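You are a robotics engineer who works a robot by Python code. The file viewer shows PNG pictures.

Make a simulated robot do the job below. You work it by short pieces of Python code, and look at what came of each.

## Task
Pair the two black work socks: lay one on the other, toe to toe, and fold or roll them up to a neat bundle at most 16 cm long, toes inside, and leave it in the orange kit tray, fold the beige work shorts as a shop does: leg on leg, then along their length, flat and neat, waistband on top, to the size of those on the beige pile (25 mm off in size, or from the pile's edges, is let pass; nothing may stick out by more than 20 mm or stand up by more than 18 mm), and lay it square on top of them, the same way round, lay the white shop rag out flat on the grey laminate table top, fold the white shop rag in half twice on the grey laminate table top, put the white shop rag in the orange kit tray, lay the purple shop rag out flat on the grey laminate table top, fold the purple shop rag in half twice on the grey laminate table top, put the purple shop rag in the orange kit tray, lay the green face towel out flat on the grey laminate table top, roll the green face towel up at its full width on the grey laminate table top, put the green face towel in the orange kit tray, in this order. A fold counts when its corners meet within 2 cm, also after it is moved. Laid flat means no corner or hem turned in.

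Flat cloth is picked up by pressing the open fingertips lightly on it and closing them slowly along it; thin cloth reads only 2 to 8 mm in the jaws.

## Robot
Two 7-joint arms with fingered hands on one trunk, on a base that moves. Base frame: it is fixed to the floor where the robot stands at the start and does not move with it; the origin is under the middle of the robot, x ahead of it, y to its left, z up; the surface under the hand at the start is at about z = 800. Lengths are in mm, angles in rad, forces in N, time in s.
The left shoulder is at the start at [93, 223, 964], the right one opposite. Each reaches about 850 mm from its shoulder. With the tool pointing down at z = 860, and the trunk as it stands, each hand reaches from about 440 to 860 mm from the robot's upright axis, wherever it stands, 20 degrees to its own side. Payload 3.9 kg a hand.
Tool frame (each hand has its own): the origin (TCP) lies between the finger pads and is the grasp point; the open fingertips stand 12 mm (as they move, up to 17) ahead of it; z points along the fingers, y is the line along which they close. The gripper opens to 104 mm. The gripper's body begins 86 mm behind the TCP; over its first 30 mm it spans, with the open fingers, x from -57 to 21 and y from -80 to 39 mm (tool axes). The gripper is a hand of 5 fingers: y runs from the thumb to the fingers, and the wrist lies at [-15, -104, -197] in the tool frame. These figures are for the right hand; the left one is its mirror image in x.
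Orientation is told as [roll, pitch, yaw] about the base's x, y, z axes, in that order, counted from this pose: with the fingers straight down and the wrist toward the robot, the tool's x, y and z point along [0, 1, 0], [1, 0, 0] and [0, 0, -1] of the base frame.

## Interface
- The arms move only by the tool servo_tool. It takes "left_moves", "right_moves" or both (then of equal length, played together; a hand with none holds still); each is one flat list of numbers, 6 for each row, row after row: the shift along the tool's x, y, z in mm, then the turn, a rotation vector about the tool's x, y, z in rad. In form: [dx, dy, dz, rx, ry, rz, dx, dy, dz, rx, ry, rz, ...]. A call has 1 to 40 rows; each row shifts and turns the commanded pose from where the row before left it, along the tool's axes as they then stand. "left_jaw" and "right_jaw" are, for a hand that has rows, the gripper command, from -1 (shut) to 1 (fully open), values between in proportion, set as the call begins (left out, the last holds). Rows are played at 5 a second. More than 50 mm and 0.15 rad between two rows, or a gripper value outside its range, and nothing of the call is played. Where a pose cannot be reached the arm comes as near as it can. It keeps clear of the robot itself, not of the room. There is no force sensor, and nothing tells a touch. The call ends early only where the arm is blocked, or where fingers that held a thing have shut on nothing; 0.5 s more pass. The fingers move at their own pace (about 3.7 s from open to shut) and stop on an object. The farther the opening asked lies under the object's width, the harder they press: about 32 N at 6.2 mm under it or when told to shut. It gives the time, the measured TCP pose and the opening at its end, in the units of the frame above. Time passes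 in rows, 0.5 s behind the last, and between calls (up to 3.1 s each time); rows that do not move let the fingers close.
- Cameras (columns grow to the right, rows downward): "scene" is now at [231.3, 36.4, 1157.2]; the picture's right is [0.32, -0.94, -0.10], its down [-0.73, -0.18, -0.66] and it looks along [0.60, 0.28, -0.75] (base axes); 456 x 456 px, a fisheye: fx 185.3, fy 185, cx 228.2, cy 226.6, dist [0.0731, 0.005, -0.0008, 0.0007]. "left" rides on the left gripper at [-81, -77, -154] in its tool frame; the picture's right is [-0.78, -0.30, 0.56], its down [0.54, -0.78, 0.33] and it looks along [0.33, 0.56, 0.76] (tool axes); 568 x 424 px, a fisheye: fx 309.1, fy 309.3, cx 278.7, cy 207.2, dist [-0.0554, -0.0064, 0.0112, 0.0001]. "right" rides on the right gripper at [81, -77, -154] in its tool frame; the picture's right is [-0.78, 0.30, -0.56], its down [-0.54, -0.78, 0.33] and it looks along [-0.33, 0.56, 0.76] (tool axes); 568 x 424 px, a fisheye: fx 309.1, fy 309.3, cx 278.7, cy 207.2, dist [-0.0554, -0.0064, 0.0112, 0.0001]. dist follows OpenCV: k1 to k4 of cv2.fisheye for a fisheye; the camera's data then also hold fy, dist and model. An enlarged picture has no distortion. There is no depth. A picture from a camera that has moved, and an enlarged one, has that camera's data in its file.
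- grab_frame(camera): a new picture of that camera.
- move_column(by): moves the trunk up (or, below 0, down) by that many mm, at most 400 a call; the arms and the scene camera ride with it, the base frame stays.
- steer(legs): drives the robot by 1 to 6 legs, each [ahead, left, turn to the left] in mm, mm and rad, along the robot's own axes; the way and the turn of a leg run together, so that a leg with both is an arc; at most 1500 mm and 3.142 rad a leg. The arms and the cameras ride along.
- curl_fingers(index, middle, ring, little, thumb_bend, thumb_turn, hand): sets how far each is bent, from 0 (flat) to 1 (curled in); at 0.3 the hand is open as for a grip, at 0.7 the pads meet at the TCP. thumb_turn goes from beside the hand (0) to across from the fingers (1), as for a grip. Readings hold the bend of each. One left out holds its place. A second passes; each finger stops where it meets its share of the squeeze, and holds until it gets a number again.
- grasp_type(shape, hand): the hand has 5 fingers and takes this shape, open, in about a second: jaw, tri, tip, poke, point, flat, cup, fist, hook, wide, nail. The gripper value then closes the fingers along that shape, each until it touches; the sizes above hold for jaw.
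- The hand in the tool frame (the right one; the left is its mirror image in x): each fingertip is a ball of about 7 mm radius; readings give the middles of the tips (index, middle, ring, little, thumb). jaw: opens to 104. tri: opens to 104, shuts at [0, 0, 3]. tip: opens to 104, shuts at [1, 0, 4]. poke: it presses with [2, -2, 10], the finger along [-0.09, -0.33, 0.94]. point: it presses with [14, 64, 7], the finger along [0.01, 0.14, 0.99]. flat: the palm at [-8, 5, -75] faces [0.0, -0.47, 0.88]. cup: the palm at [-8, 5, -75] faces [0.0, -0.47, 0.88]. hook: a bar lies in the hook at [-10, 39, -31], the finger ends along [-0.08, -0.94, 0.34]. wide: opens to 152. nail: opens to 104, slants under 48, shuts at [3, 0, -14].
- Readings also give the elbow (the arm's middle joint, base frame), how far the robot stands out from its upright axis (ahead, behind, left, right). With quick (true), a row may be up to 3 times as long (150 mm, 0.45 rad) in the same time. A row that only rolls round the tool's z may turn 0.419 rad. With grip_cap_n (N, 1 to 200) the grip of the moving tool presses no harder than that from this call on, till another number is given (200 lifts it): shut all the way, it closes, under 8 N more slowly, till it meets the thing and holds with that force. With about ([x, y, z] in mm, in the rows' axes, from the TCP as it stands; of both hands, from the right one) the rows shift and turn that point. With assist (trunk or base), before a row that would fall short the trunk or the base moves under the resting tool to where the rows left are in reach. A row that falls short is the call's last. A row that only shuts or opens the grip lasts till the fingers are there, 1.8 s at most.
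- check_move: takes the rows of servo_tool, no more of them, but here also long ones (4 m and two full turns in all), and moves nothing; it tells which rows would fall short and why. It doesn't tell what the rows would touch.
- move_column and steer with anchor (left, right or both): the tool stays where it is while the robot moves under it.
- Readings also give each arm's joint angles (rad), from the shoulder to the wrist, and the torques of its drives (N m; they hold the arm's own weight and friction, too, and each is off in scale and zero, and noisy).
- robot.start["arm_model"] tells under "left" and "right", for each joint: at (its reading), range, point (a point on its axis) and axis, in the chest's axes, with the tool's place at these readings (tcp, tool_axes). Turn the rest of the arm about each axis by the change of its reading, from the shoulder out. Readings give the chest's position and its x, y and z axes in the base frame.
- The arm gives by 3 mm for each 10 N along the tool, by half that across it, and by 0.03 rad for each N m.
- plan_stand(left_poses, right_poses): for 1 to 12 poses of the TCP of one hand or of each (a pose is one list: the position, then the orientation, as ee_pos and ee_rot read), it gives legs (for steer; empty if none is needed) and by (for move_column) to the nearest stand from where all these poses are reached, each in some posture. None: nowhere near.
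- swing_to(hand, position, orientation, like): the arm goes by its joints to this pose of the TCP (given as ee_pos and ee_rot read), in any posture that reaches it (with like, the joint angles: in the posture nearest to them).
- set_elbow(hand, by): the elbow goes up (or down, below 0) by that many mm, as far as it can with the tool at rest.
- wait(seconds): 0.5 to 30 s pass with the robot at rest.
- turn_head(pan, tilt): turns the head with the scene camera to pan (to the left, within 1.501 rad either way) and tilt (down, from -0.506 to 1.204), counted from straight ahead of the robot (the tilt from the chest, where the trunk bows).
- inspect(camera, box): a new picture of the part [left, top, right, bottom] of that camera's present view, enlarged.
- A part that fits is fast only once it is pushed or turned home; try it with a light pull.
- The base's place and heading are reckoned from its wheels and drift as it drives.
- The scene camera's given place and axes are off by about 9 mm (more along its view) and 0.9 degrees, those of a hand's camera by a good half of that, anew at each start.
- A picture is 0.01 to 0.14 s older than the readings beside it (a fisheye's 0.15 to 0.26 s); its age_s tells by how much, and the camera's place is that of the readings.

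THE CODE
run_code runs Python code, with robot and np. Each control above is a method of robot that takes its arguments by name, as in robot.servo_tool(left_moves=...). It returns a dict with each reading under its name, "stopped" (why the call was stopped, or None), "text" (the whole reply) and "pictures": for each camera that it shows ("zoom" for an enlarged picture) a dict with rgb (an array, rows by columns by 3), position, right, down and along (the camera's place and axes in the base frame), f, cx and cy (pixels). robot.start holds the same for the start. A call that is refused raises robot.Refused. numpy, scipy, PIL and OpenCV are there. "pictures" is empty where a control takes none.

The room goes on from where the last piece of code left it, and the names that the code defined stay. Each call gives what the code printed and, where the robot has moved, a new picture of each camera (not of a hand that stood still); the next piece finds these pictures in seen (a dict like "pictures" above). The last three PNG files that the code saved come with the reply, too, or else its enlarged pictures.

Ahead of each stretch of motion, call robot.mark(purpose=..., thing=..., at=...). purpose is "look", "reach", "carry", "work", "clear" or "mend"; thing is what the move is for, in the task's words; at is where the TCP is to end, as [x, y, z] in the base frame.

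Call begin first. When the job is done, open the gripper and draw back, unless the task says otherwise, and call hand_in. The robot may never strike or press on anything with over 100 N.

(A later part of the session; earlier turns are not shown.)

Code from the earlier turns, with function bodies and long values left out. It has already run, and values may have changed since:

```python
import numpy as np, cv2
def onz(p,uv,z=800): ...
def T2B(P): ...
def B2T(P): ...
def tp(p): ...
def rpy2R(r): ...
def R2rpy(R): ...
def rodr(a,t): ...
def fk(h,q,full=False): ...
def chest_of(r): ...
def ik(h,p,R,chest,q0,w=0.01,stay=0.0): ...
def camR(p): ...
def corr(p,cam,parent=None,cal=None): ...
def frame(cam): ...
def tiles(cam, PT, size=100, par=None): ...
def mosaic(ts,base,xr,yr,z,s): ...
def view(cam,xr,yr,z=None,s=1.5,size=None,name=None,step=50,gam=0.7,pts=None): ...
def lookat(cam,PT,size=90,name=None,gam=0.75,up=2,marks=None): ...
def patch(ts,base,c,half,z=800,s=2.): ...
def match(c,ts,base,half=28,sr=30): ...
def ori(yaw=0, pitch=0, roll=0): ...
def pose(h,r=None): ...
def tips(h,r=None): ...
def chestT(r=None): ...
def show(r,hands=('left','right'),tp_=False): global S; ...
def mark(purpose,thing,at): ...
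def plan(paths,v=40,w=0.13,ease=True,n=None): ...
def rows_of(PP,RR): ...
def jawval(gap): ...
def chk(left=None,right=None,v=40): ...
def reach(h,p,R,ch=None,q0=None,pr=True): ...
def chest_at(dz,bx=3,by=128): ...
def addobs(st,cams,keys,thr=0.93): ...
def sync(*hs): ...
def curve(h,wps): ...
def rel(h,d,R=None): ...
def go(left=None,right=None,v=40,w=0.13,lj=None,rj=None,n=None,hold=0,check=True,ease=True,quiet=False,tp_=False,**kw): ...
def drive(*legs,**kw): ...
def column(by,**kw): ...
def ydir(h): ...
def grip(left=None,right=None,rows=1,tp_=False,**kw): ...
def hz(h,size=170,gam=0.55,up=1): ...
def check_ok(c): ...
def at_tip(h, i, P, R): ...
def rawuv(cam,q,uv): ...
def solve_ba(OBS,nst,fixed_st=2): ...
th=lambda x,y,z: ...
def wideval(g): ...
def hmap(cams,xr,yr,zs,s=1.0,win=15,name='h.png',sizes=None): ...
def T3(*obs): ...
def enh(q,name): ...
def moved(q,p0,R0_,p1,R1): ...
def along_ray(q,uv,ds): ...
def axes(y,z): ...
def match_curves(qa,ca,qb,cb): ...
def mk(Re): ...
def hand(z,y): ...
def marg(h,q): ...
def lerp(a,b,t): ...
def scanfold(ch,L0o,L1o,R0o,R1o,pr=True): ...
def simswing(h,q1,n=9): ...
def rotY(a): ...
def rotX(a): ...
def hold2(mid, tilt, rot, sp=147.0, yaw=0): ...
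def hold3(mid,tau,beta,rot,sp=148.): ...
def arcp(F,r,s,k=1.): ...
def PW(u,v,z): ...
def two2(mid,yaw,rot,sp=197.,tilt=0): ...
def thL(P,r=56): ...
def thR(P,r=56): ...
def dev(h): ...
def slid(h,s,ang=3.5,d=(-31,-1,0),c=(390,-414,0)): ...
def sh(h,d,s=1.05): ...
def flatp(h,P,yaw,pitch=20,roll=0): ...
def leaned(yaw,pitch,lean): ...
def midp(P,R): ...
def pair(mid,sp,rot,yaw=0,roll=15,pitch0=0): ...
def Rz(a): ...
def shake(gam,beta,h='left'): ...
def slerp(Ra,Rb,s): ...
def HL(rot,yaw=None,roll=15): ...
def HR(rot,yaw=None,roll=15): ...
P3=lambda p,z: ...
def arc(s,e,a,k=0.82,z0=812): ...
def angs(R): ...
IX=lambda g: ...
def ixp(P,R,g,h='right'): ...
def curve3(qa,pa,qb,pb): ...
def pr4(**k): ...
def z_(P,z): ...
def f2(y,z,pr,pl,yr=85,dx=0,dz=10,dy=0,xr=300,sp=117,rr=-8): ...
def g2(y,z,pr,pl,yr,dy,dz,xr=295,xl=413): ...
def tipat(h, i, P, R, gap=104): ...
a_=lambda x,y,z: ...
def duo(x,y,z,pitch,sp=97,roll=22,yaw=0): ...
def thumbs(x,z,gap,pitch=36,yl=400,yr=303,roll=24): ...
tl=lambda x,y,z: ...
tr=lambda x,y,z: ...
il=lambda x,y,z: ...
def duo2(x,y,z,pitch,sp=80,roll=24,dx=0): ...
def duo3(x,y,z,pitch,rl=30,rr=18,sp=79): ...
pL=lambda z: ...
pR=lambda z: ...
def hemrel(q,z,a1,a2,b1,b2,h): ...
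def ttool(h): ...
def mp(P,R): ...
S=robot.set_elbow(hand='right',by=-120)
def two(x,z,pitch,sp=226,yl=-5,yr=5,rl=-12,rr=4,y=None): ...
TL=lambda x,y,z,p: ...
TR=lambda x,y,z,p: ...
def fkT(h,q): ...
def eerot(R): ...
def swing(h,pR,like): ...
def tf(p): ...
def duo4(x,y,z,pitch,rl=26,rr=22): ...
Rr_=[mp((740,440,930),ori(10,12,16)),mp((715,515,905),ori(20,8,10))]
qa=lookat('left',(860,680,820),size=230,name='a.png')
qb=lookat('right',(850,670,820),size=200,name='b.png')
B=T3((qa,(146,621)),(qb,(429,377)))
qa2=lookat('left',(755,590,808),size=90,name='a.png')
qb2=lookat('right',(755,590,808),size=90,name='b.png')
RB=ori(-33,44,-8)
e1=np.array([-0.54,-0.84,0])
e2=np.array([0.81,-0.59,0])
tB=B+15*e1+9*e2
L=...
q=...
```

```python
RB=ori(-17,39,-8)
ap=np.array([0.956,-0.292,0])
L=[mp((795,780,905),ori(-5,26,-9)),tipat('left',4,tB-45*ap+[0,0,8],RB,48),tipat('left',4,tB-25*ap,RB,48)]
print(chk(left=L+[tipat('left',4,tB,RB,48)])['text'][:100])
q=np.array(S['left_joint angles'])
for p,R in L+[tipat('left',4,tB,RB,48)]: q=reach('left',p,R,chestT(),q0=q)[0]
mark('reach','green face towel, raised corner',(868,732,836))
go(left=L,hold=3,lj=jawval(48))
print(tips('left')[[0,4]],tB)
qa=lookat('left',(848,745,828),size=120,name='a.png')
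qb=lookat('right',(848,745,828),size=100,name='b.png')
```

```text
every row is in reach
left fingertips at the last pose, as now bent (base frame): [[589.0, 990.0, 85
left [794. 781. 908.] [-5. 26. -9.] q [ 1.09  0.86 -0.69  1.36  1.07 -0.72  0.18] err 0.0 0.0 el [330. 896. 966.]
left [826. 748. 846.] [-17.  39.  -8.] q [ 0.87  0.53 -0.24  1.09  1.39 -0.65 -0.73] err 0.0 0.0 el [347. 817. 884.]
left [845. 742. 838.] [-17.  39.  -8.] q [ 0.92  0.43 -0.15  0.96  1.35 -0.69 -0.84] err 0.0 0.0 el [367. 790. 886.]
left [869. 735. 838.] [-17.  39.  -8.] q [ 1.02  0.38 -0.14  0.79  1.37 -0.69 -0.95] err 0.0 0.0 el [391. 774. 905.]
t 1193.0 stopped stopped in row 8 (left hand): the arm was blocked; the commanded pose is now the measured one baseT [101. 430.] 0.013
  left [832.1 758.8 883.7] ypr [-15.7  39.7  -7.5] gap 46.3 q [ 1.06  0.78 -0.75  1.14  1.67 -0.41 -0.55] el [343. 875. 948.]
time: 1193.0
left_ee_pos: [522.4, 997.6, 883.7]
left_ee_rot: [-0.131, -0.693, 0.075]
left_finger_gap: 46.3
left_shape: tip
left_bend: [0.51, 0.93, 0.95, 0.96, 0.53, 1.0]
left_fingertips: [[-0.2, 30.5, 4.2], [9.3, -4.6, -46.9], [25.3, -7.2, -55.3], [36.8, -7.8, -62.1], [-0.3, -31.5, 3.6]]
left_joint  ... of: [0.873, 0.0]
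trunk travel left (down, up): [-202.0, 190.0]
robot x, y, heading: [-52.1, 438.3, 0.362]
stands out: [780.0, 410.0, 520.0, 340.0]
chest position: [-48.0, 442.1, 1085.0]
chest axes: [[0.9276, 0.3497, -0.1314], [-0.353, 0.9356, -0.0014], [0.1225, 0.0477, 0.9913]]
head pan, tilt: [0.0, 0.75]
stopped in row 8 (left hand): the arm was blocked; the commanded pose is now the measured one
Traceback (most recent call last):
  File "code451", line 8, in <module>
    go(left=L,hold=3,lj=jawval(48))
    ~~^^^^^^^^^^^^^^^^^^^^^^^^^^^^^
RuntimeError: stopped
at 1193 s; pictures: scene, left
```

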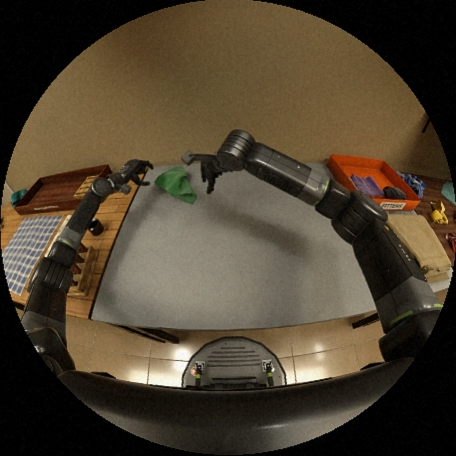

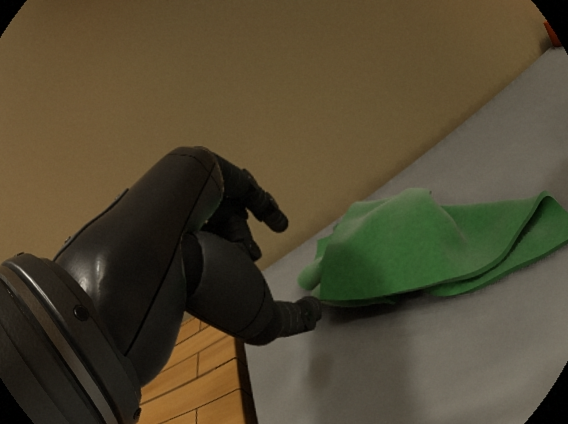

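```python
sync()
print(S['left_joint torques'],S['text'][-600:])
view('scene',(250,1050),(750,1350),z=805,s=1.1,name='c.png')
qa=lookat('scene',(420,900,880),size=130,name='a.png')
qb=lookat('right',(420,900,880),size=200,name='b.png')
```

```text
[15.73, 4.03, 5.39, 4.23, 0.38, 1.25, -0.06]  [1.487, 0.204, -1.232, 1.401, 0.846, -1.148, 0.878]
right_joint torques: [16.59, -1.27, 4.96, 2.28, -0.26, 0.71, 0.19]
right_elbow: [381.0, 313.0, 1019.0]
left joints allow a turn about the tool's z of: [0.873, 0.0]
trunk travel left (down, up): [-202.0, 190.0]
robot x, y, heading: [-52.1, 438.3, 0.362]
stands out: [780.0, 410.0, 520.0, 340.0]
chest position: [-48.0, 442.1, 1085.0]
chest axes: [[0.9276, 0.3497, -0.1314], [-0.353, 0.9356, -0.0014], [0.1225, 0.0477, 0.9913]]
head pan, tilt: [0.0, 0.75]
stopped in row 8 (left hand): the arm was blocked; the commanded pose is now the measured one
at 1193 s; pictures: c.png, a.png, b.png
```

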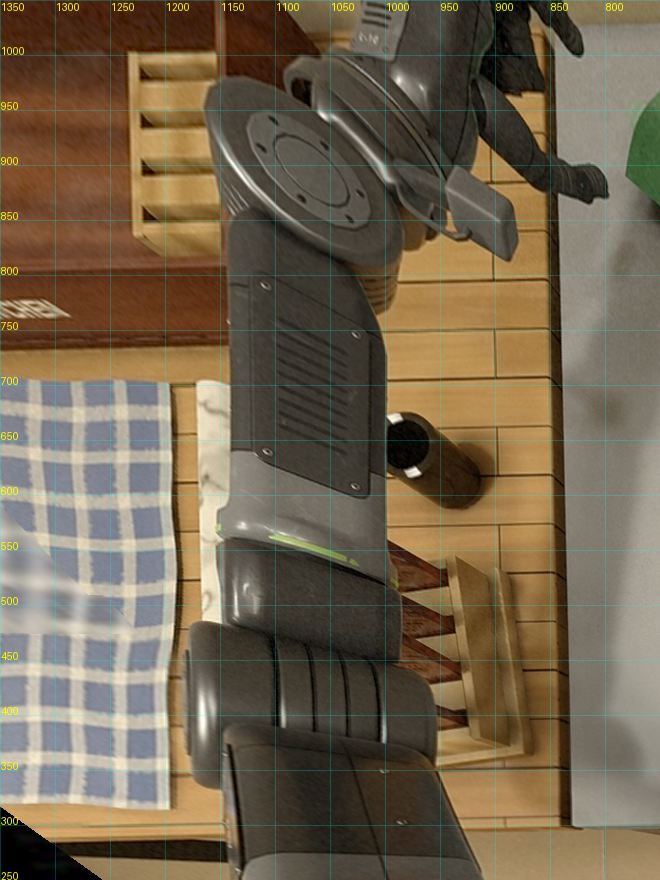

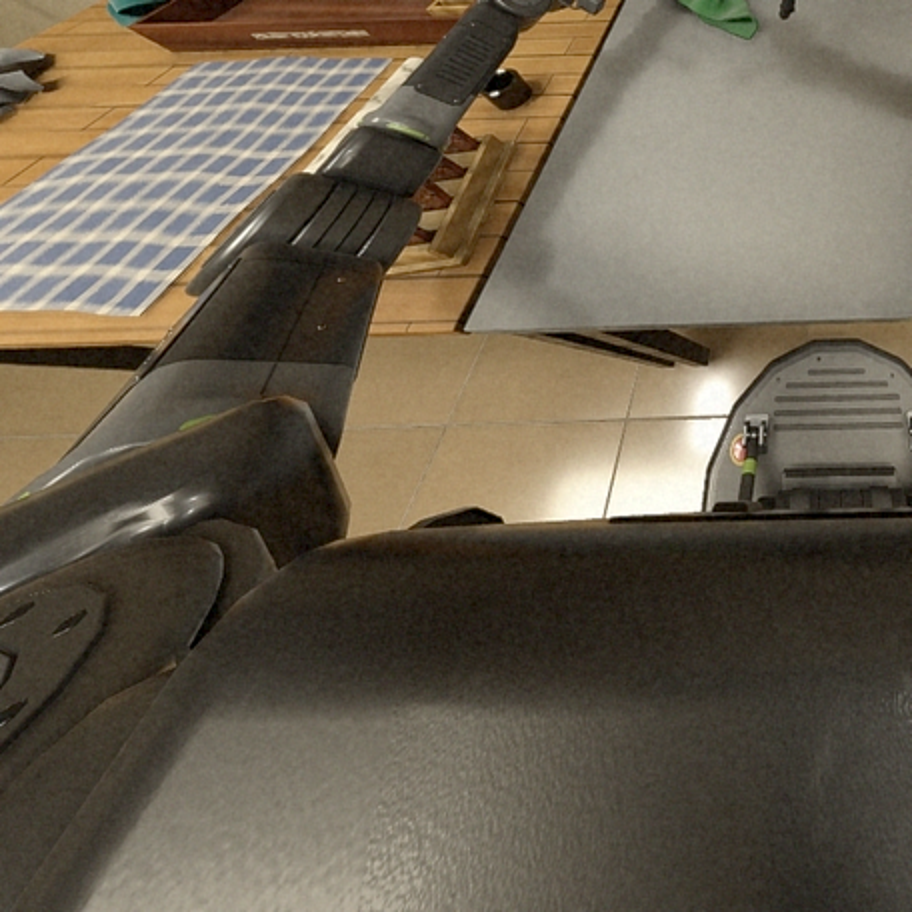

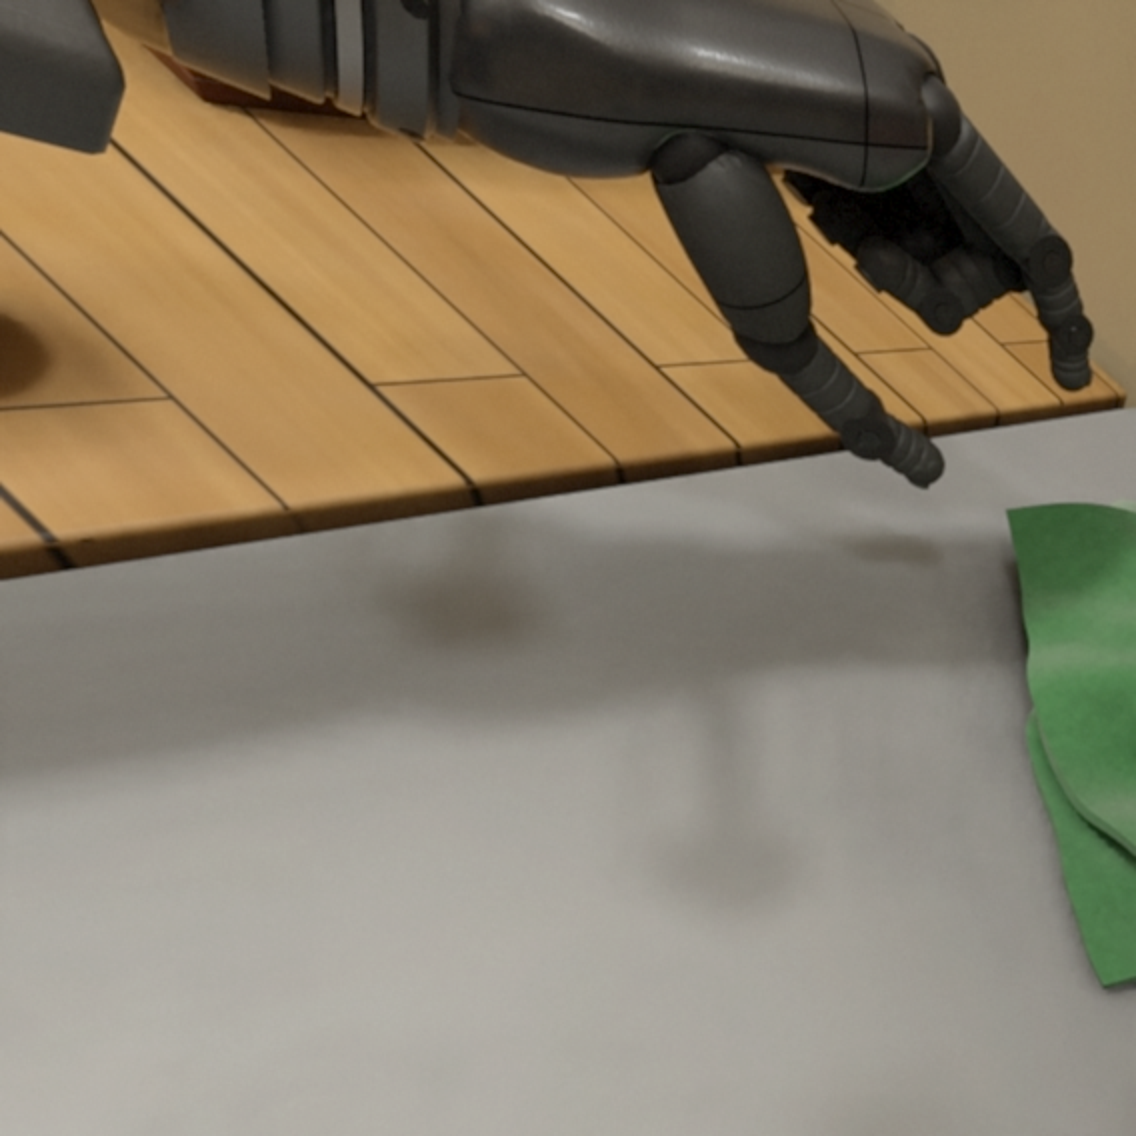

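```python
mark('mend','left elbow clear of the coaster rack',(810,775,945))
p,R=pose('left')
go(left=[(p+[-4,0,25],slerp(R,ori(-5,22,-9),0.35)),mp((812,770,940),ori(-3,22,-9))],n=6,hold=3)
view('scene',(250,1050),(750,1350),z=805,s=1.1,name='c.png')
qa=lookat('scene',(420,940,850),size=70,name='a.png')
```

```text
t 1195.1 stopped None baseT [101. 429.] 0.013
  left [810.8 770.4 943.5] ypr [-2.9 22.2 -9.3] gap 46.3 q [ 1.34  0.85 -0.93  1.28  1.11 -0.8   0.31] el [ 356.  892. 1011.]
at 1195 s; pictures: scene, left, c.png, a.png
```

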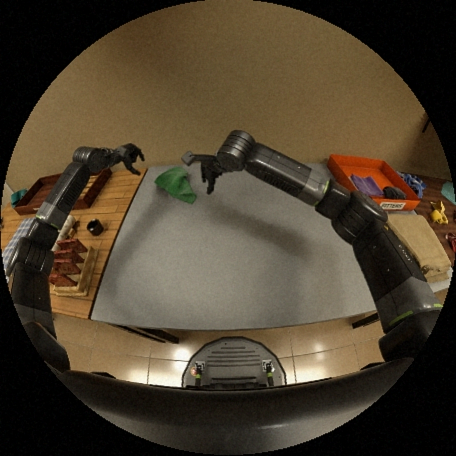

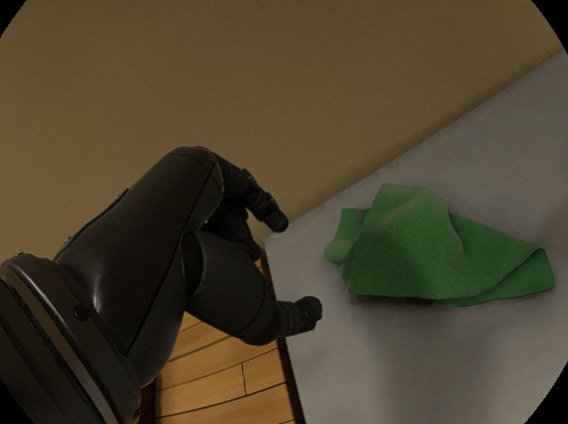

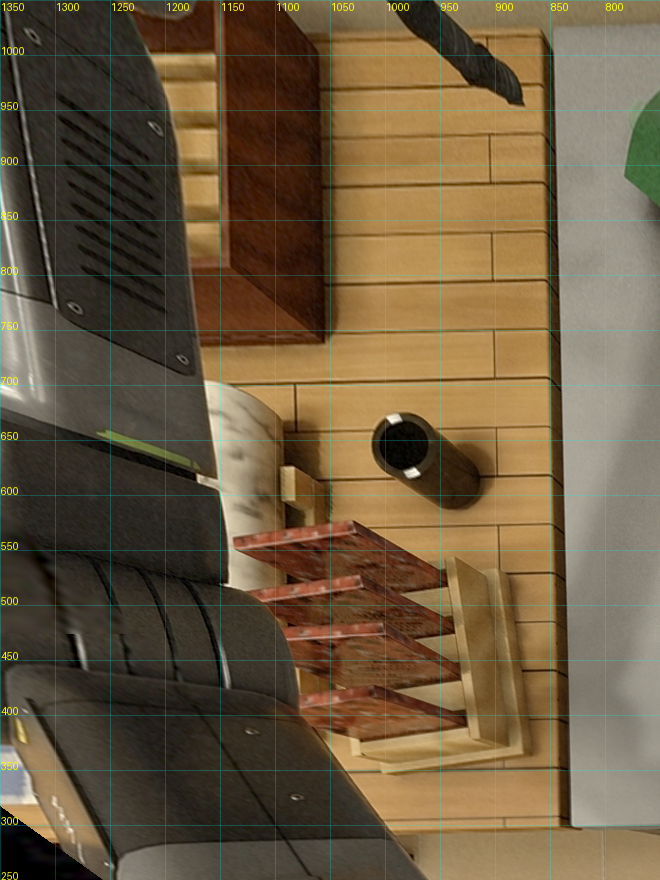

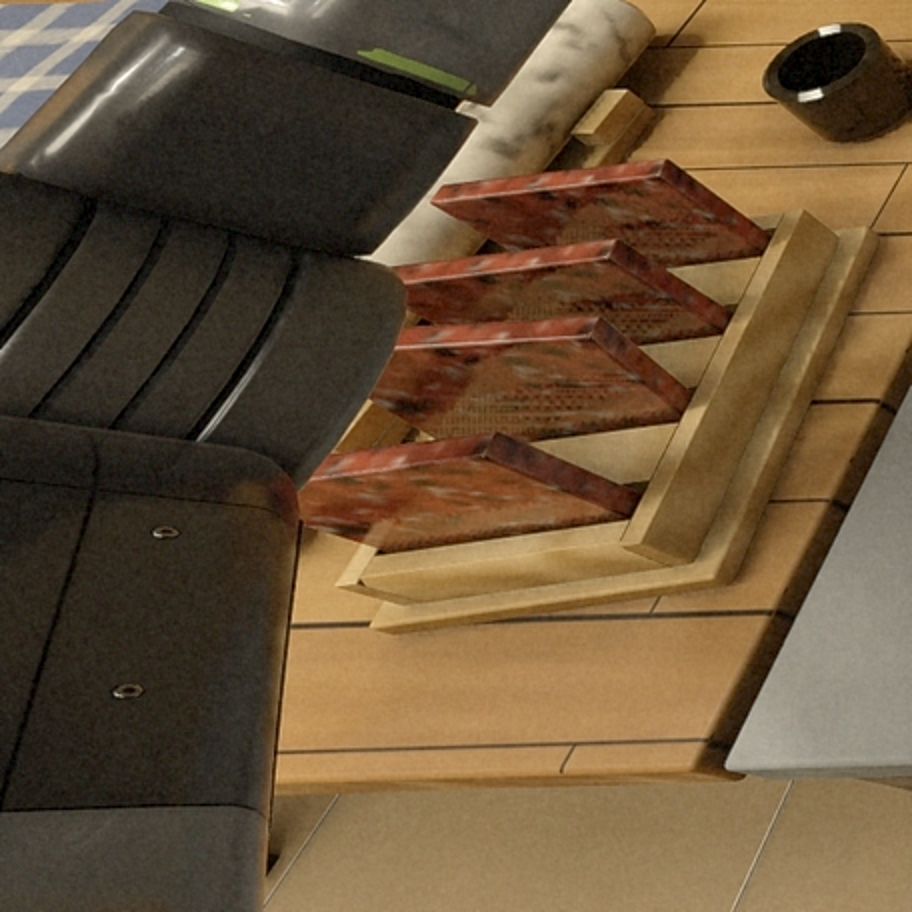

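```python
RB=ori(-6,38,-8); ap=np.array([0.99,-0.12,0])
L=[tipat('left',4,tB-50*ap+[0,0,30],ori(-5,32,-8),48),tipat('left',4,tB-40*ap+[0,0,6],RB,48),tipat('left',4,tB-25*ap,RB,48),tipat('left',4,tB,RB,48)]
for by in (349,319):
    print(by); q=np.array([1.3,0.85,-0.93,1.2,1.11,-0.8,0.31])
    for p,R in L[1::2]: q=reach('left',p,R,(chestT()[0]+[0,by-429,0],chestT()[1]),q0=q)[0]
```

```text
349
left [831. 744. 843.] [-6. 38. -8.] q [ 0.88  0.61 -0.26  1.05  1.3  -0.55 -0.57] err 0.0 0.0 el [338. 760. 894.]
left [870. 739. 837.] [-6. 38. -8.] q [ 1.03  0.44 -0.08  0.76  1.26 -0.61 -0.85] err 0.0 0.0 el [385. 714. 910.]
319
left [831. 744. 843.] [-6. 38. -8.] q [ 0.9   0.58 -0.13  0.95  1.34 -0.63 -0.74] err 0.0 0.0 el [346. 724. 897.]
left [870. 739. 837.] [-6. 38. -8.] q [ 1.09  0.42  0.08  0.62  1.24 -0.69 -1.02] err 0.0 0.0 el [396. 682. 926.]
at 1195 s; pictures: none, as the robot has not moved
```

```python
mark('reach','green face towel, raised corner',(830,745,860))
drive([0,-110,0]); sync()
L0=[tipat('left',4,tB-52*ap+[0,0,50],ori(-5,30,-8),48),tipat('left',4,tB-42*ap+[0,0,18],RB,48)]
print(chk(left=L0+L[2:])['text'][:100])
go(left=L0,n=8,hold=3)
print(tips('left')[[0,4]],tB)
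qa=lookat('left',(848,745,828),size=120,name='a.png')
qb=lookat('right',(848,745,828),size=100,name='b.png')
qc=lookat('scene',(848,745,828),size=60,name='c.png')
```

```text
t 1197.0 stopped None baseT [ 97. 319.] 0.013
  left [811.3 662.2 943.1] ypr [-2.8 22.1 -9.1] gap 46.3 q [ 1.34  0.85 -0.93  1.28  1.11 -0.8   0.3 ] el [ 356.  781. 1012.]
  right [714.8 406.4 909.4] ypr [20.3  8.1  9.9] gap 42.4 q [ 1.48  0.2  -1.23  1.4   0.85 -1.15  0.88] el [ 466.   54. 1018.]
every row is in reach
left fingertips at the last pose, as now bent (base frame): [[591.0, 998.0, 85
t 1199.3 stopped None baseT [ 97. 319.] 0.013
  left [828.9 744.5 855.8] ypr [-6.3 37.7 -7.7] gap 46.3 q [ 1.02  0.81 -0.66  1.    1.7  -0.4  -0.63] el [330. 775. 945.]
[[855.34 740.81 871.18]
 [806.21 746.22 833.75]] [847.72 741.23 816.  ]
at 1199 s; pictures: scene, right, left, a.png, b.png, c.png
```

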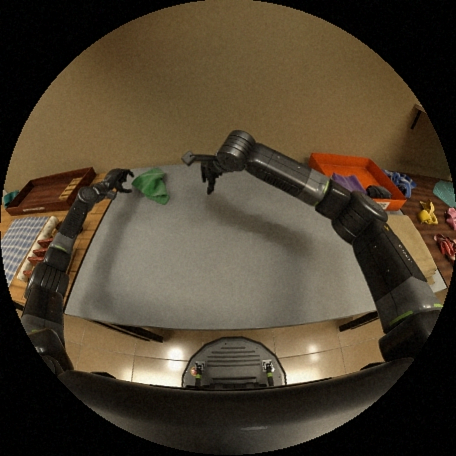

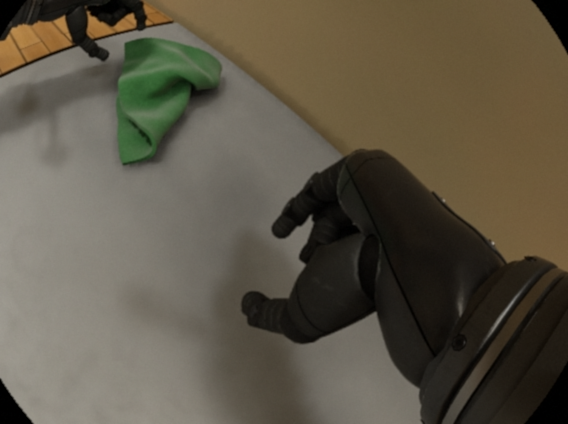

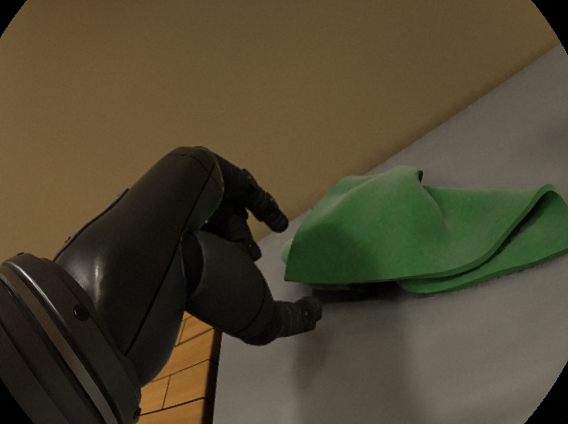

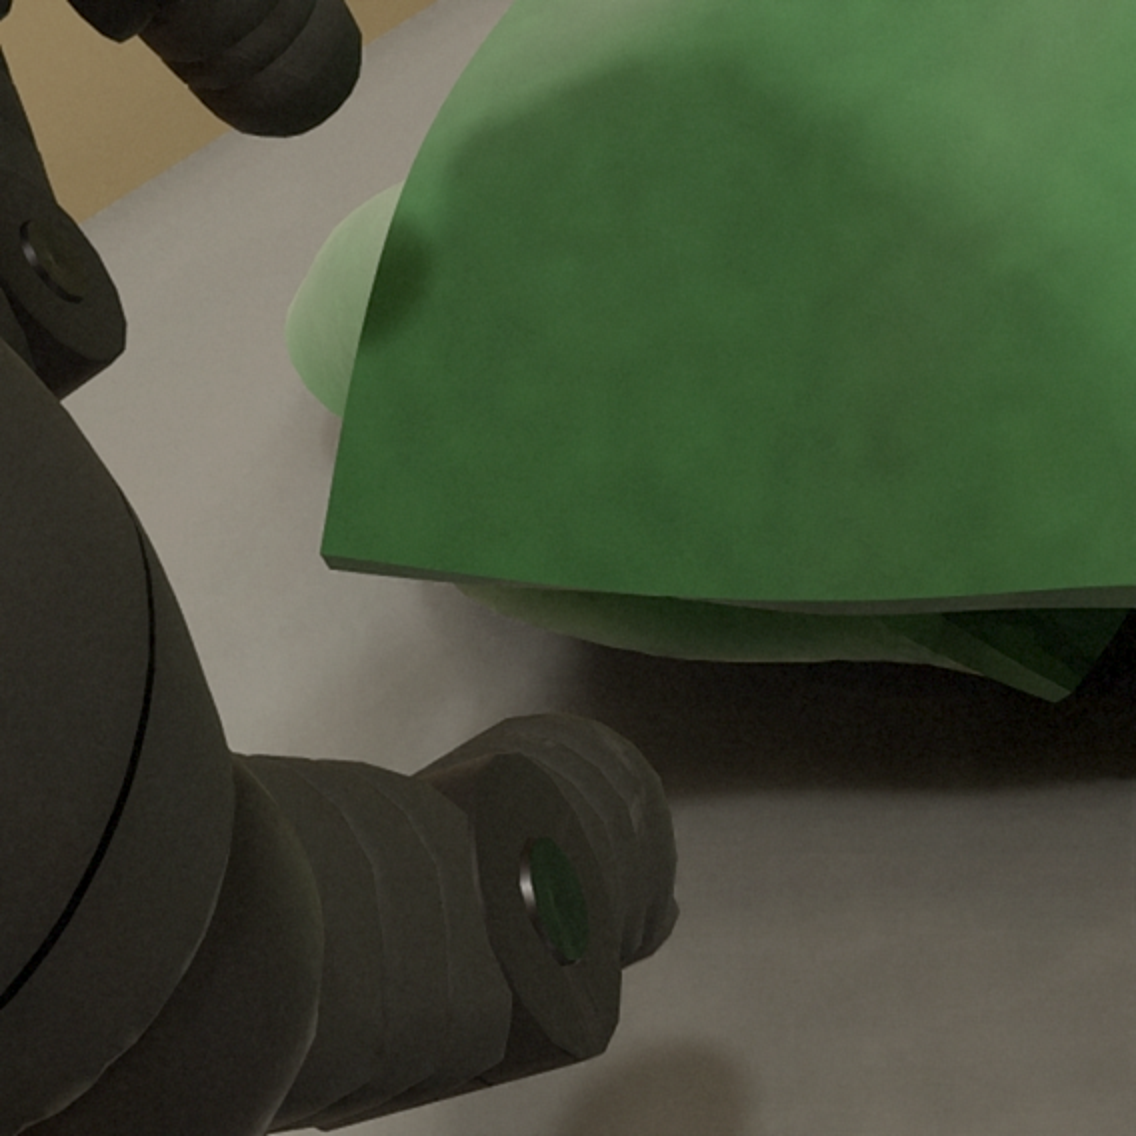

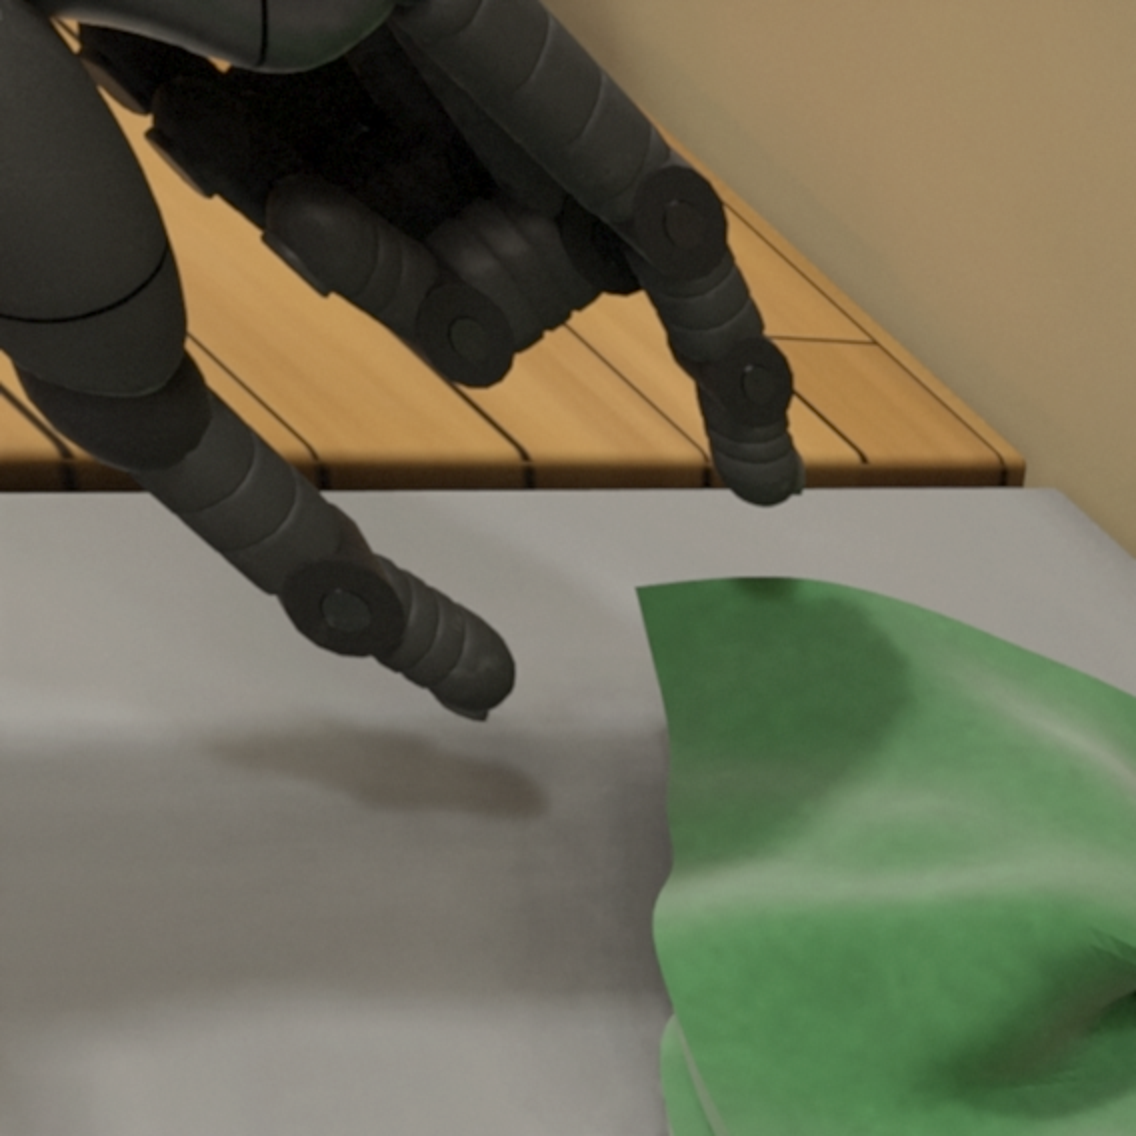

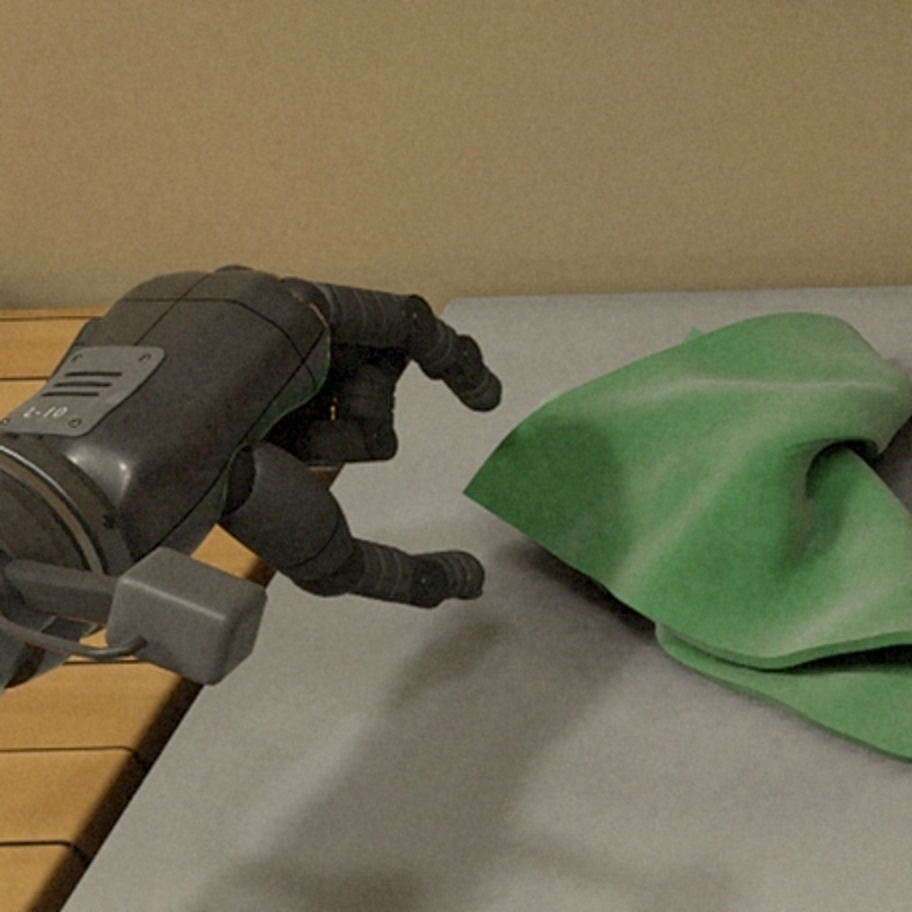

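```python
B=T3((qa,(322,554)),(qb,(637,588)))
print(curve3(qa,[(450,577),(600,592),(800,599)],qb,[(637,588),(652,660),(668,730),(671,800),(672,865),(655,910)]))
print(curve3(qa,[(340,440),(365,320),(410,170)],qb,[(637,588),(700,580),(770,576),(850,587),(950,620)]))
tB=B+16*e1+9*e2; tB[2]=814; print(tB)
L=[tipat('left',4,tB-28*ap+[0,0,2],RB,70),tipat('left',4,tB-12*ap,RB,70),tipat('left',4,tB,RB,70),tipat('left',4,tB+[1,0,14],RB,70)]
t=chk(left=L)['text'];print(t[:100])
if t.startswith('every'):
    go(left=L,n=10,hold=3,lj=jawval(70))
    print(tips('left')[[0,4]])
    qa=lookat('left',(848,745,835),size=120,name='a.png')
    qb=lookat('right',(848,745,835),size=100,name='b.png')
    qc=lookat('scene',(848,745,835),size=60,name='c.png')
```

```text
[848.3 760.6 836.5] [0.6 0.6]
(450, 577) [844.2 752.4 831.9] 0.03
(600, 592) [839.8 742.5 826.9] 0.03
(800, 599) [831.8 729.1 823.1] 0.13
[[844.24 752.42 831.93]
 [839.76 742.51 826.93]
 [831.83 729.06 823.13]]
(340, 440) [857.8 756.4 839.9] 0.01
(365, 320) [865.8 750.4 844.2] 0.0
(410, 170) [887.8 743.3 844.2] 0.01
[[857.82 756.35 839.93]
 [865.82 750.41 844.21]
 [887.83 743.28 844.16]]
[846.9  741.87 814.  ]
every row is in reach
left fingertips at the last pose, as now bent (base frame): [[599.0, 1001.0, 8
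t 1202.0 stopped None baseT [ 97. 319.] 0.013
  left [879.8 739.2 855.5] ypr [-6.3 37.7 -7.7] gap 71.9 q [ 1.19  0.59 -0.56  0.6   1.77 -0.51 -0.96] el [390. 720. 960.]
[[914.54 734.87 878.2 ]
 [847.15 742.61 827.63]]
at 1202 s; pictures: scene, left, a.png, b.png, c.png
```

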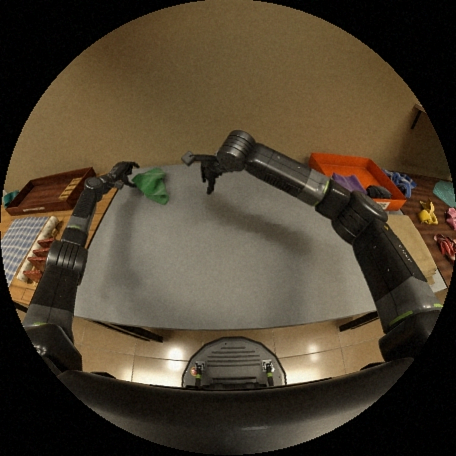

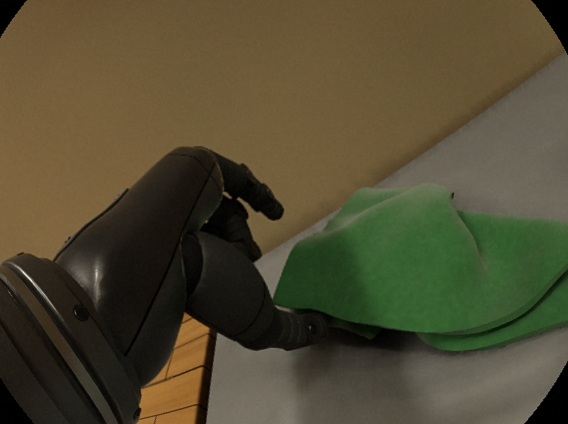

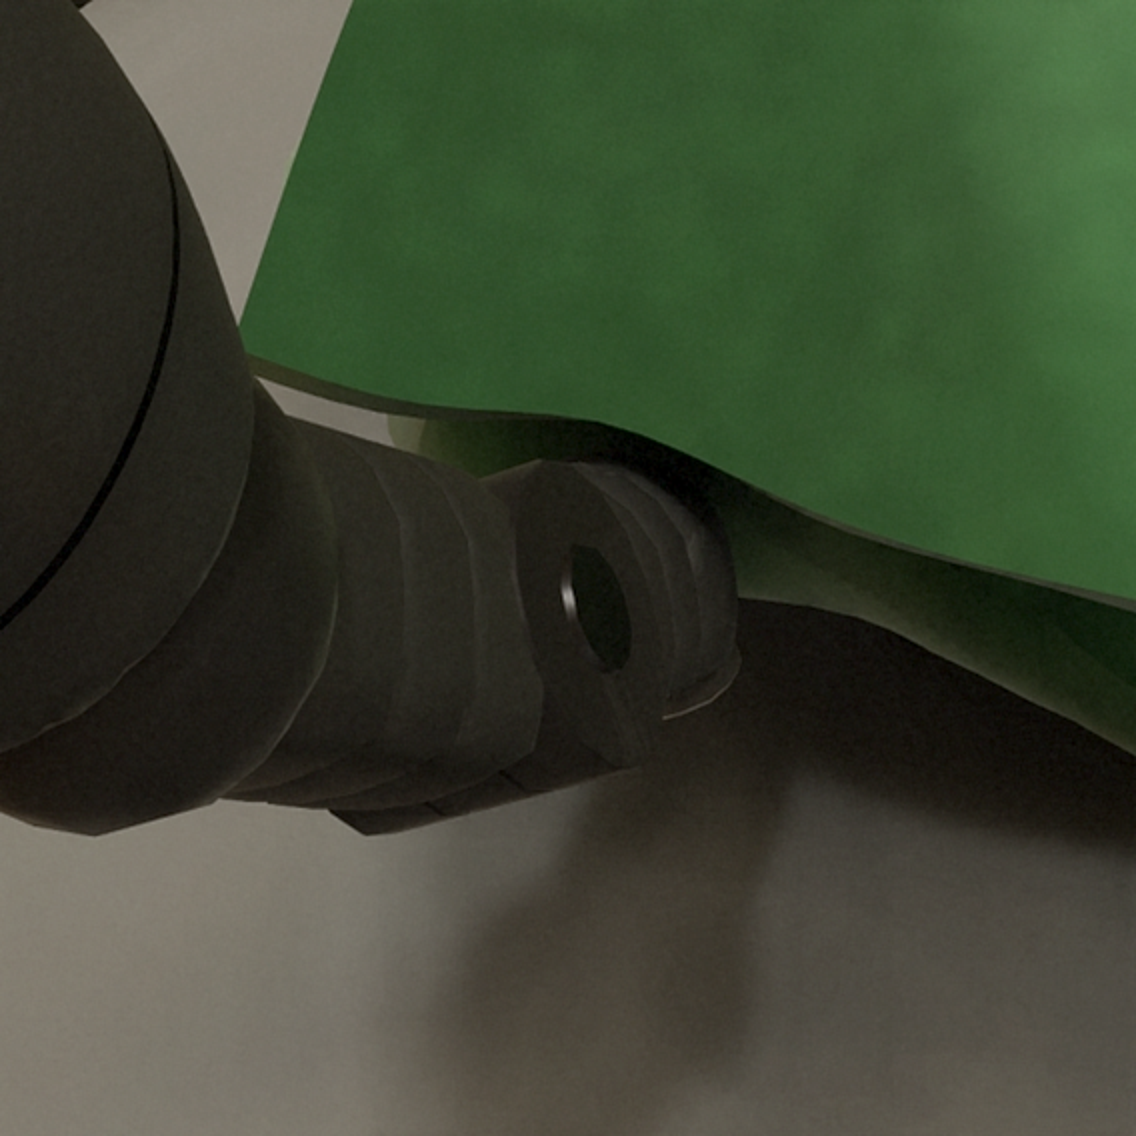

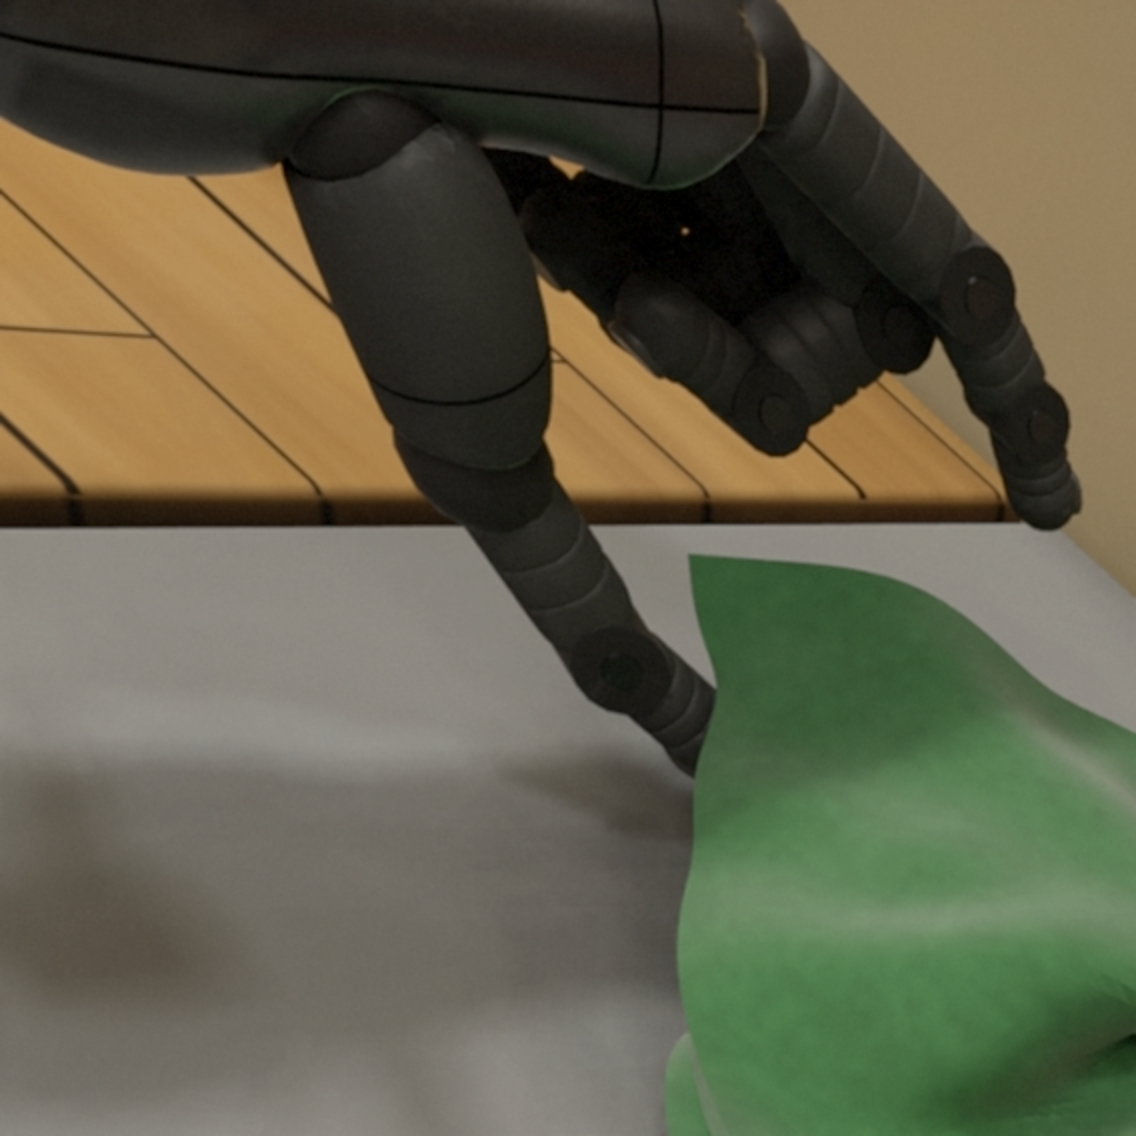

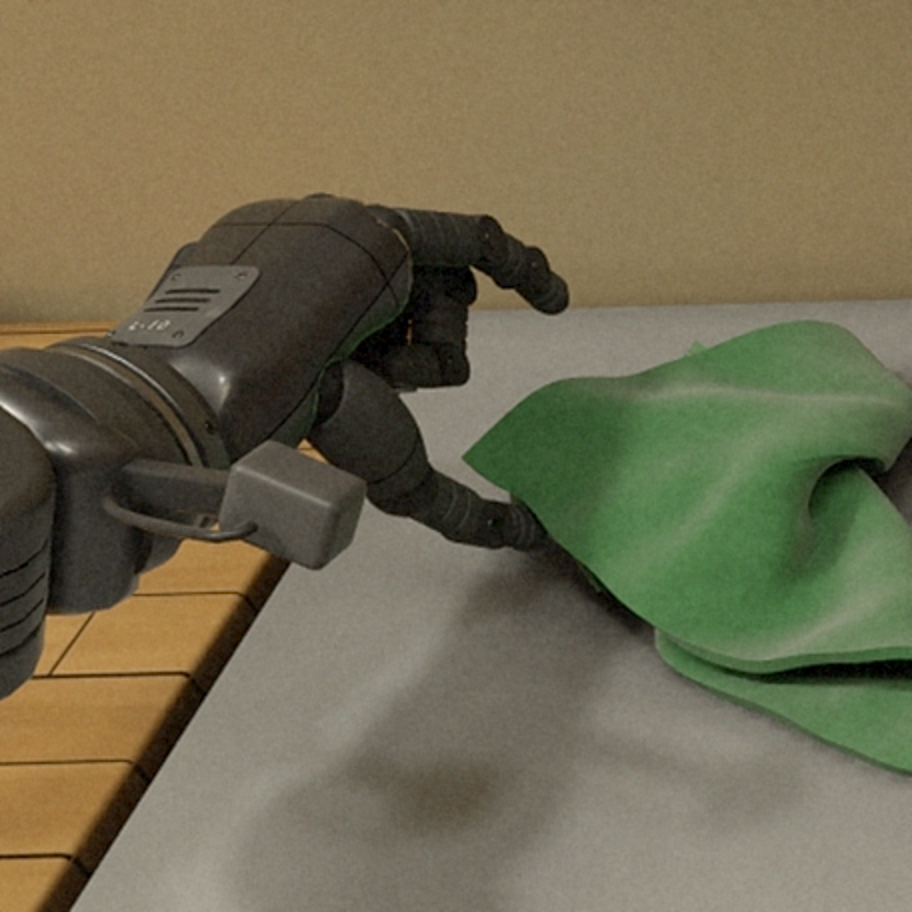

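```python
mark('work','green face towel, pinch raised corner',(866,740,842))
L=[tipat('left',4,(851,742,821),RB,70),tipat('left',4,(860,741,821),RB,70)]
t=chk(left=L)['text'];print(t[:60])
go(left=L,n=4,hold=1,quiet=True)
print(tips('left')[[0,4]])
go(left=[tipat('left',4,(857,741.5,838),RB,22)],n=8,hold=3,lj=jawval(22),ease=False)
print(tips('left')[[0,4]])
qa=lookat('left',(858,742,842),size=100,name='a.png')
qb=lookat('right',(858,742,842),size=80,name='b.png')
qc=lookat('scene',(858,742,842),size=50,name='c.png')
```

```text
every row is in reach
left fingertips at the last pose, as n
[[925.89 734.46 871.5 ]
 [858.49 742.21 820.93]]
t 1206.7 stopped None baseT [ 97. 319.] 0.013
  left [869.1 740.9 850.9] ypr [-6.3 37.7 -7.8] gap 23.6 q [ 1.15  0.64 -0.6   0.7   1.79 -0.48 -0.9 ] el [377. 733. 953.]
[[885.61 738.91 859.18]
 [855.92 742.13 836.49]]
at 1207 s; pictures: scene, left, a.png, b.png, c.png
```

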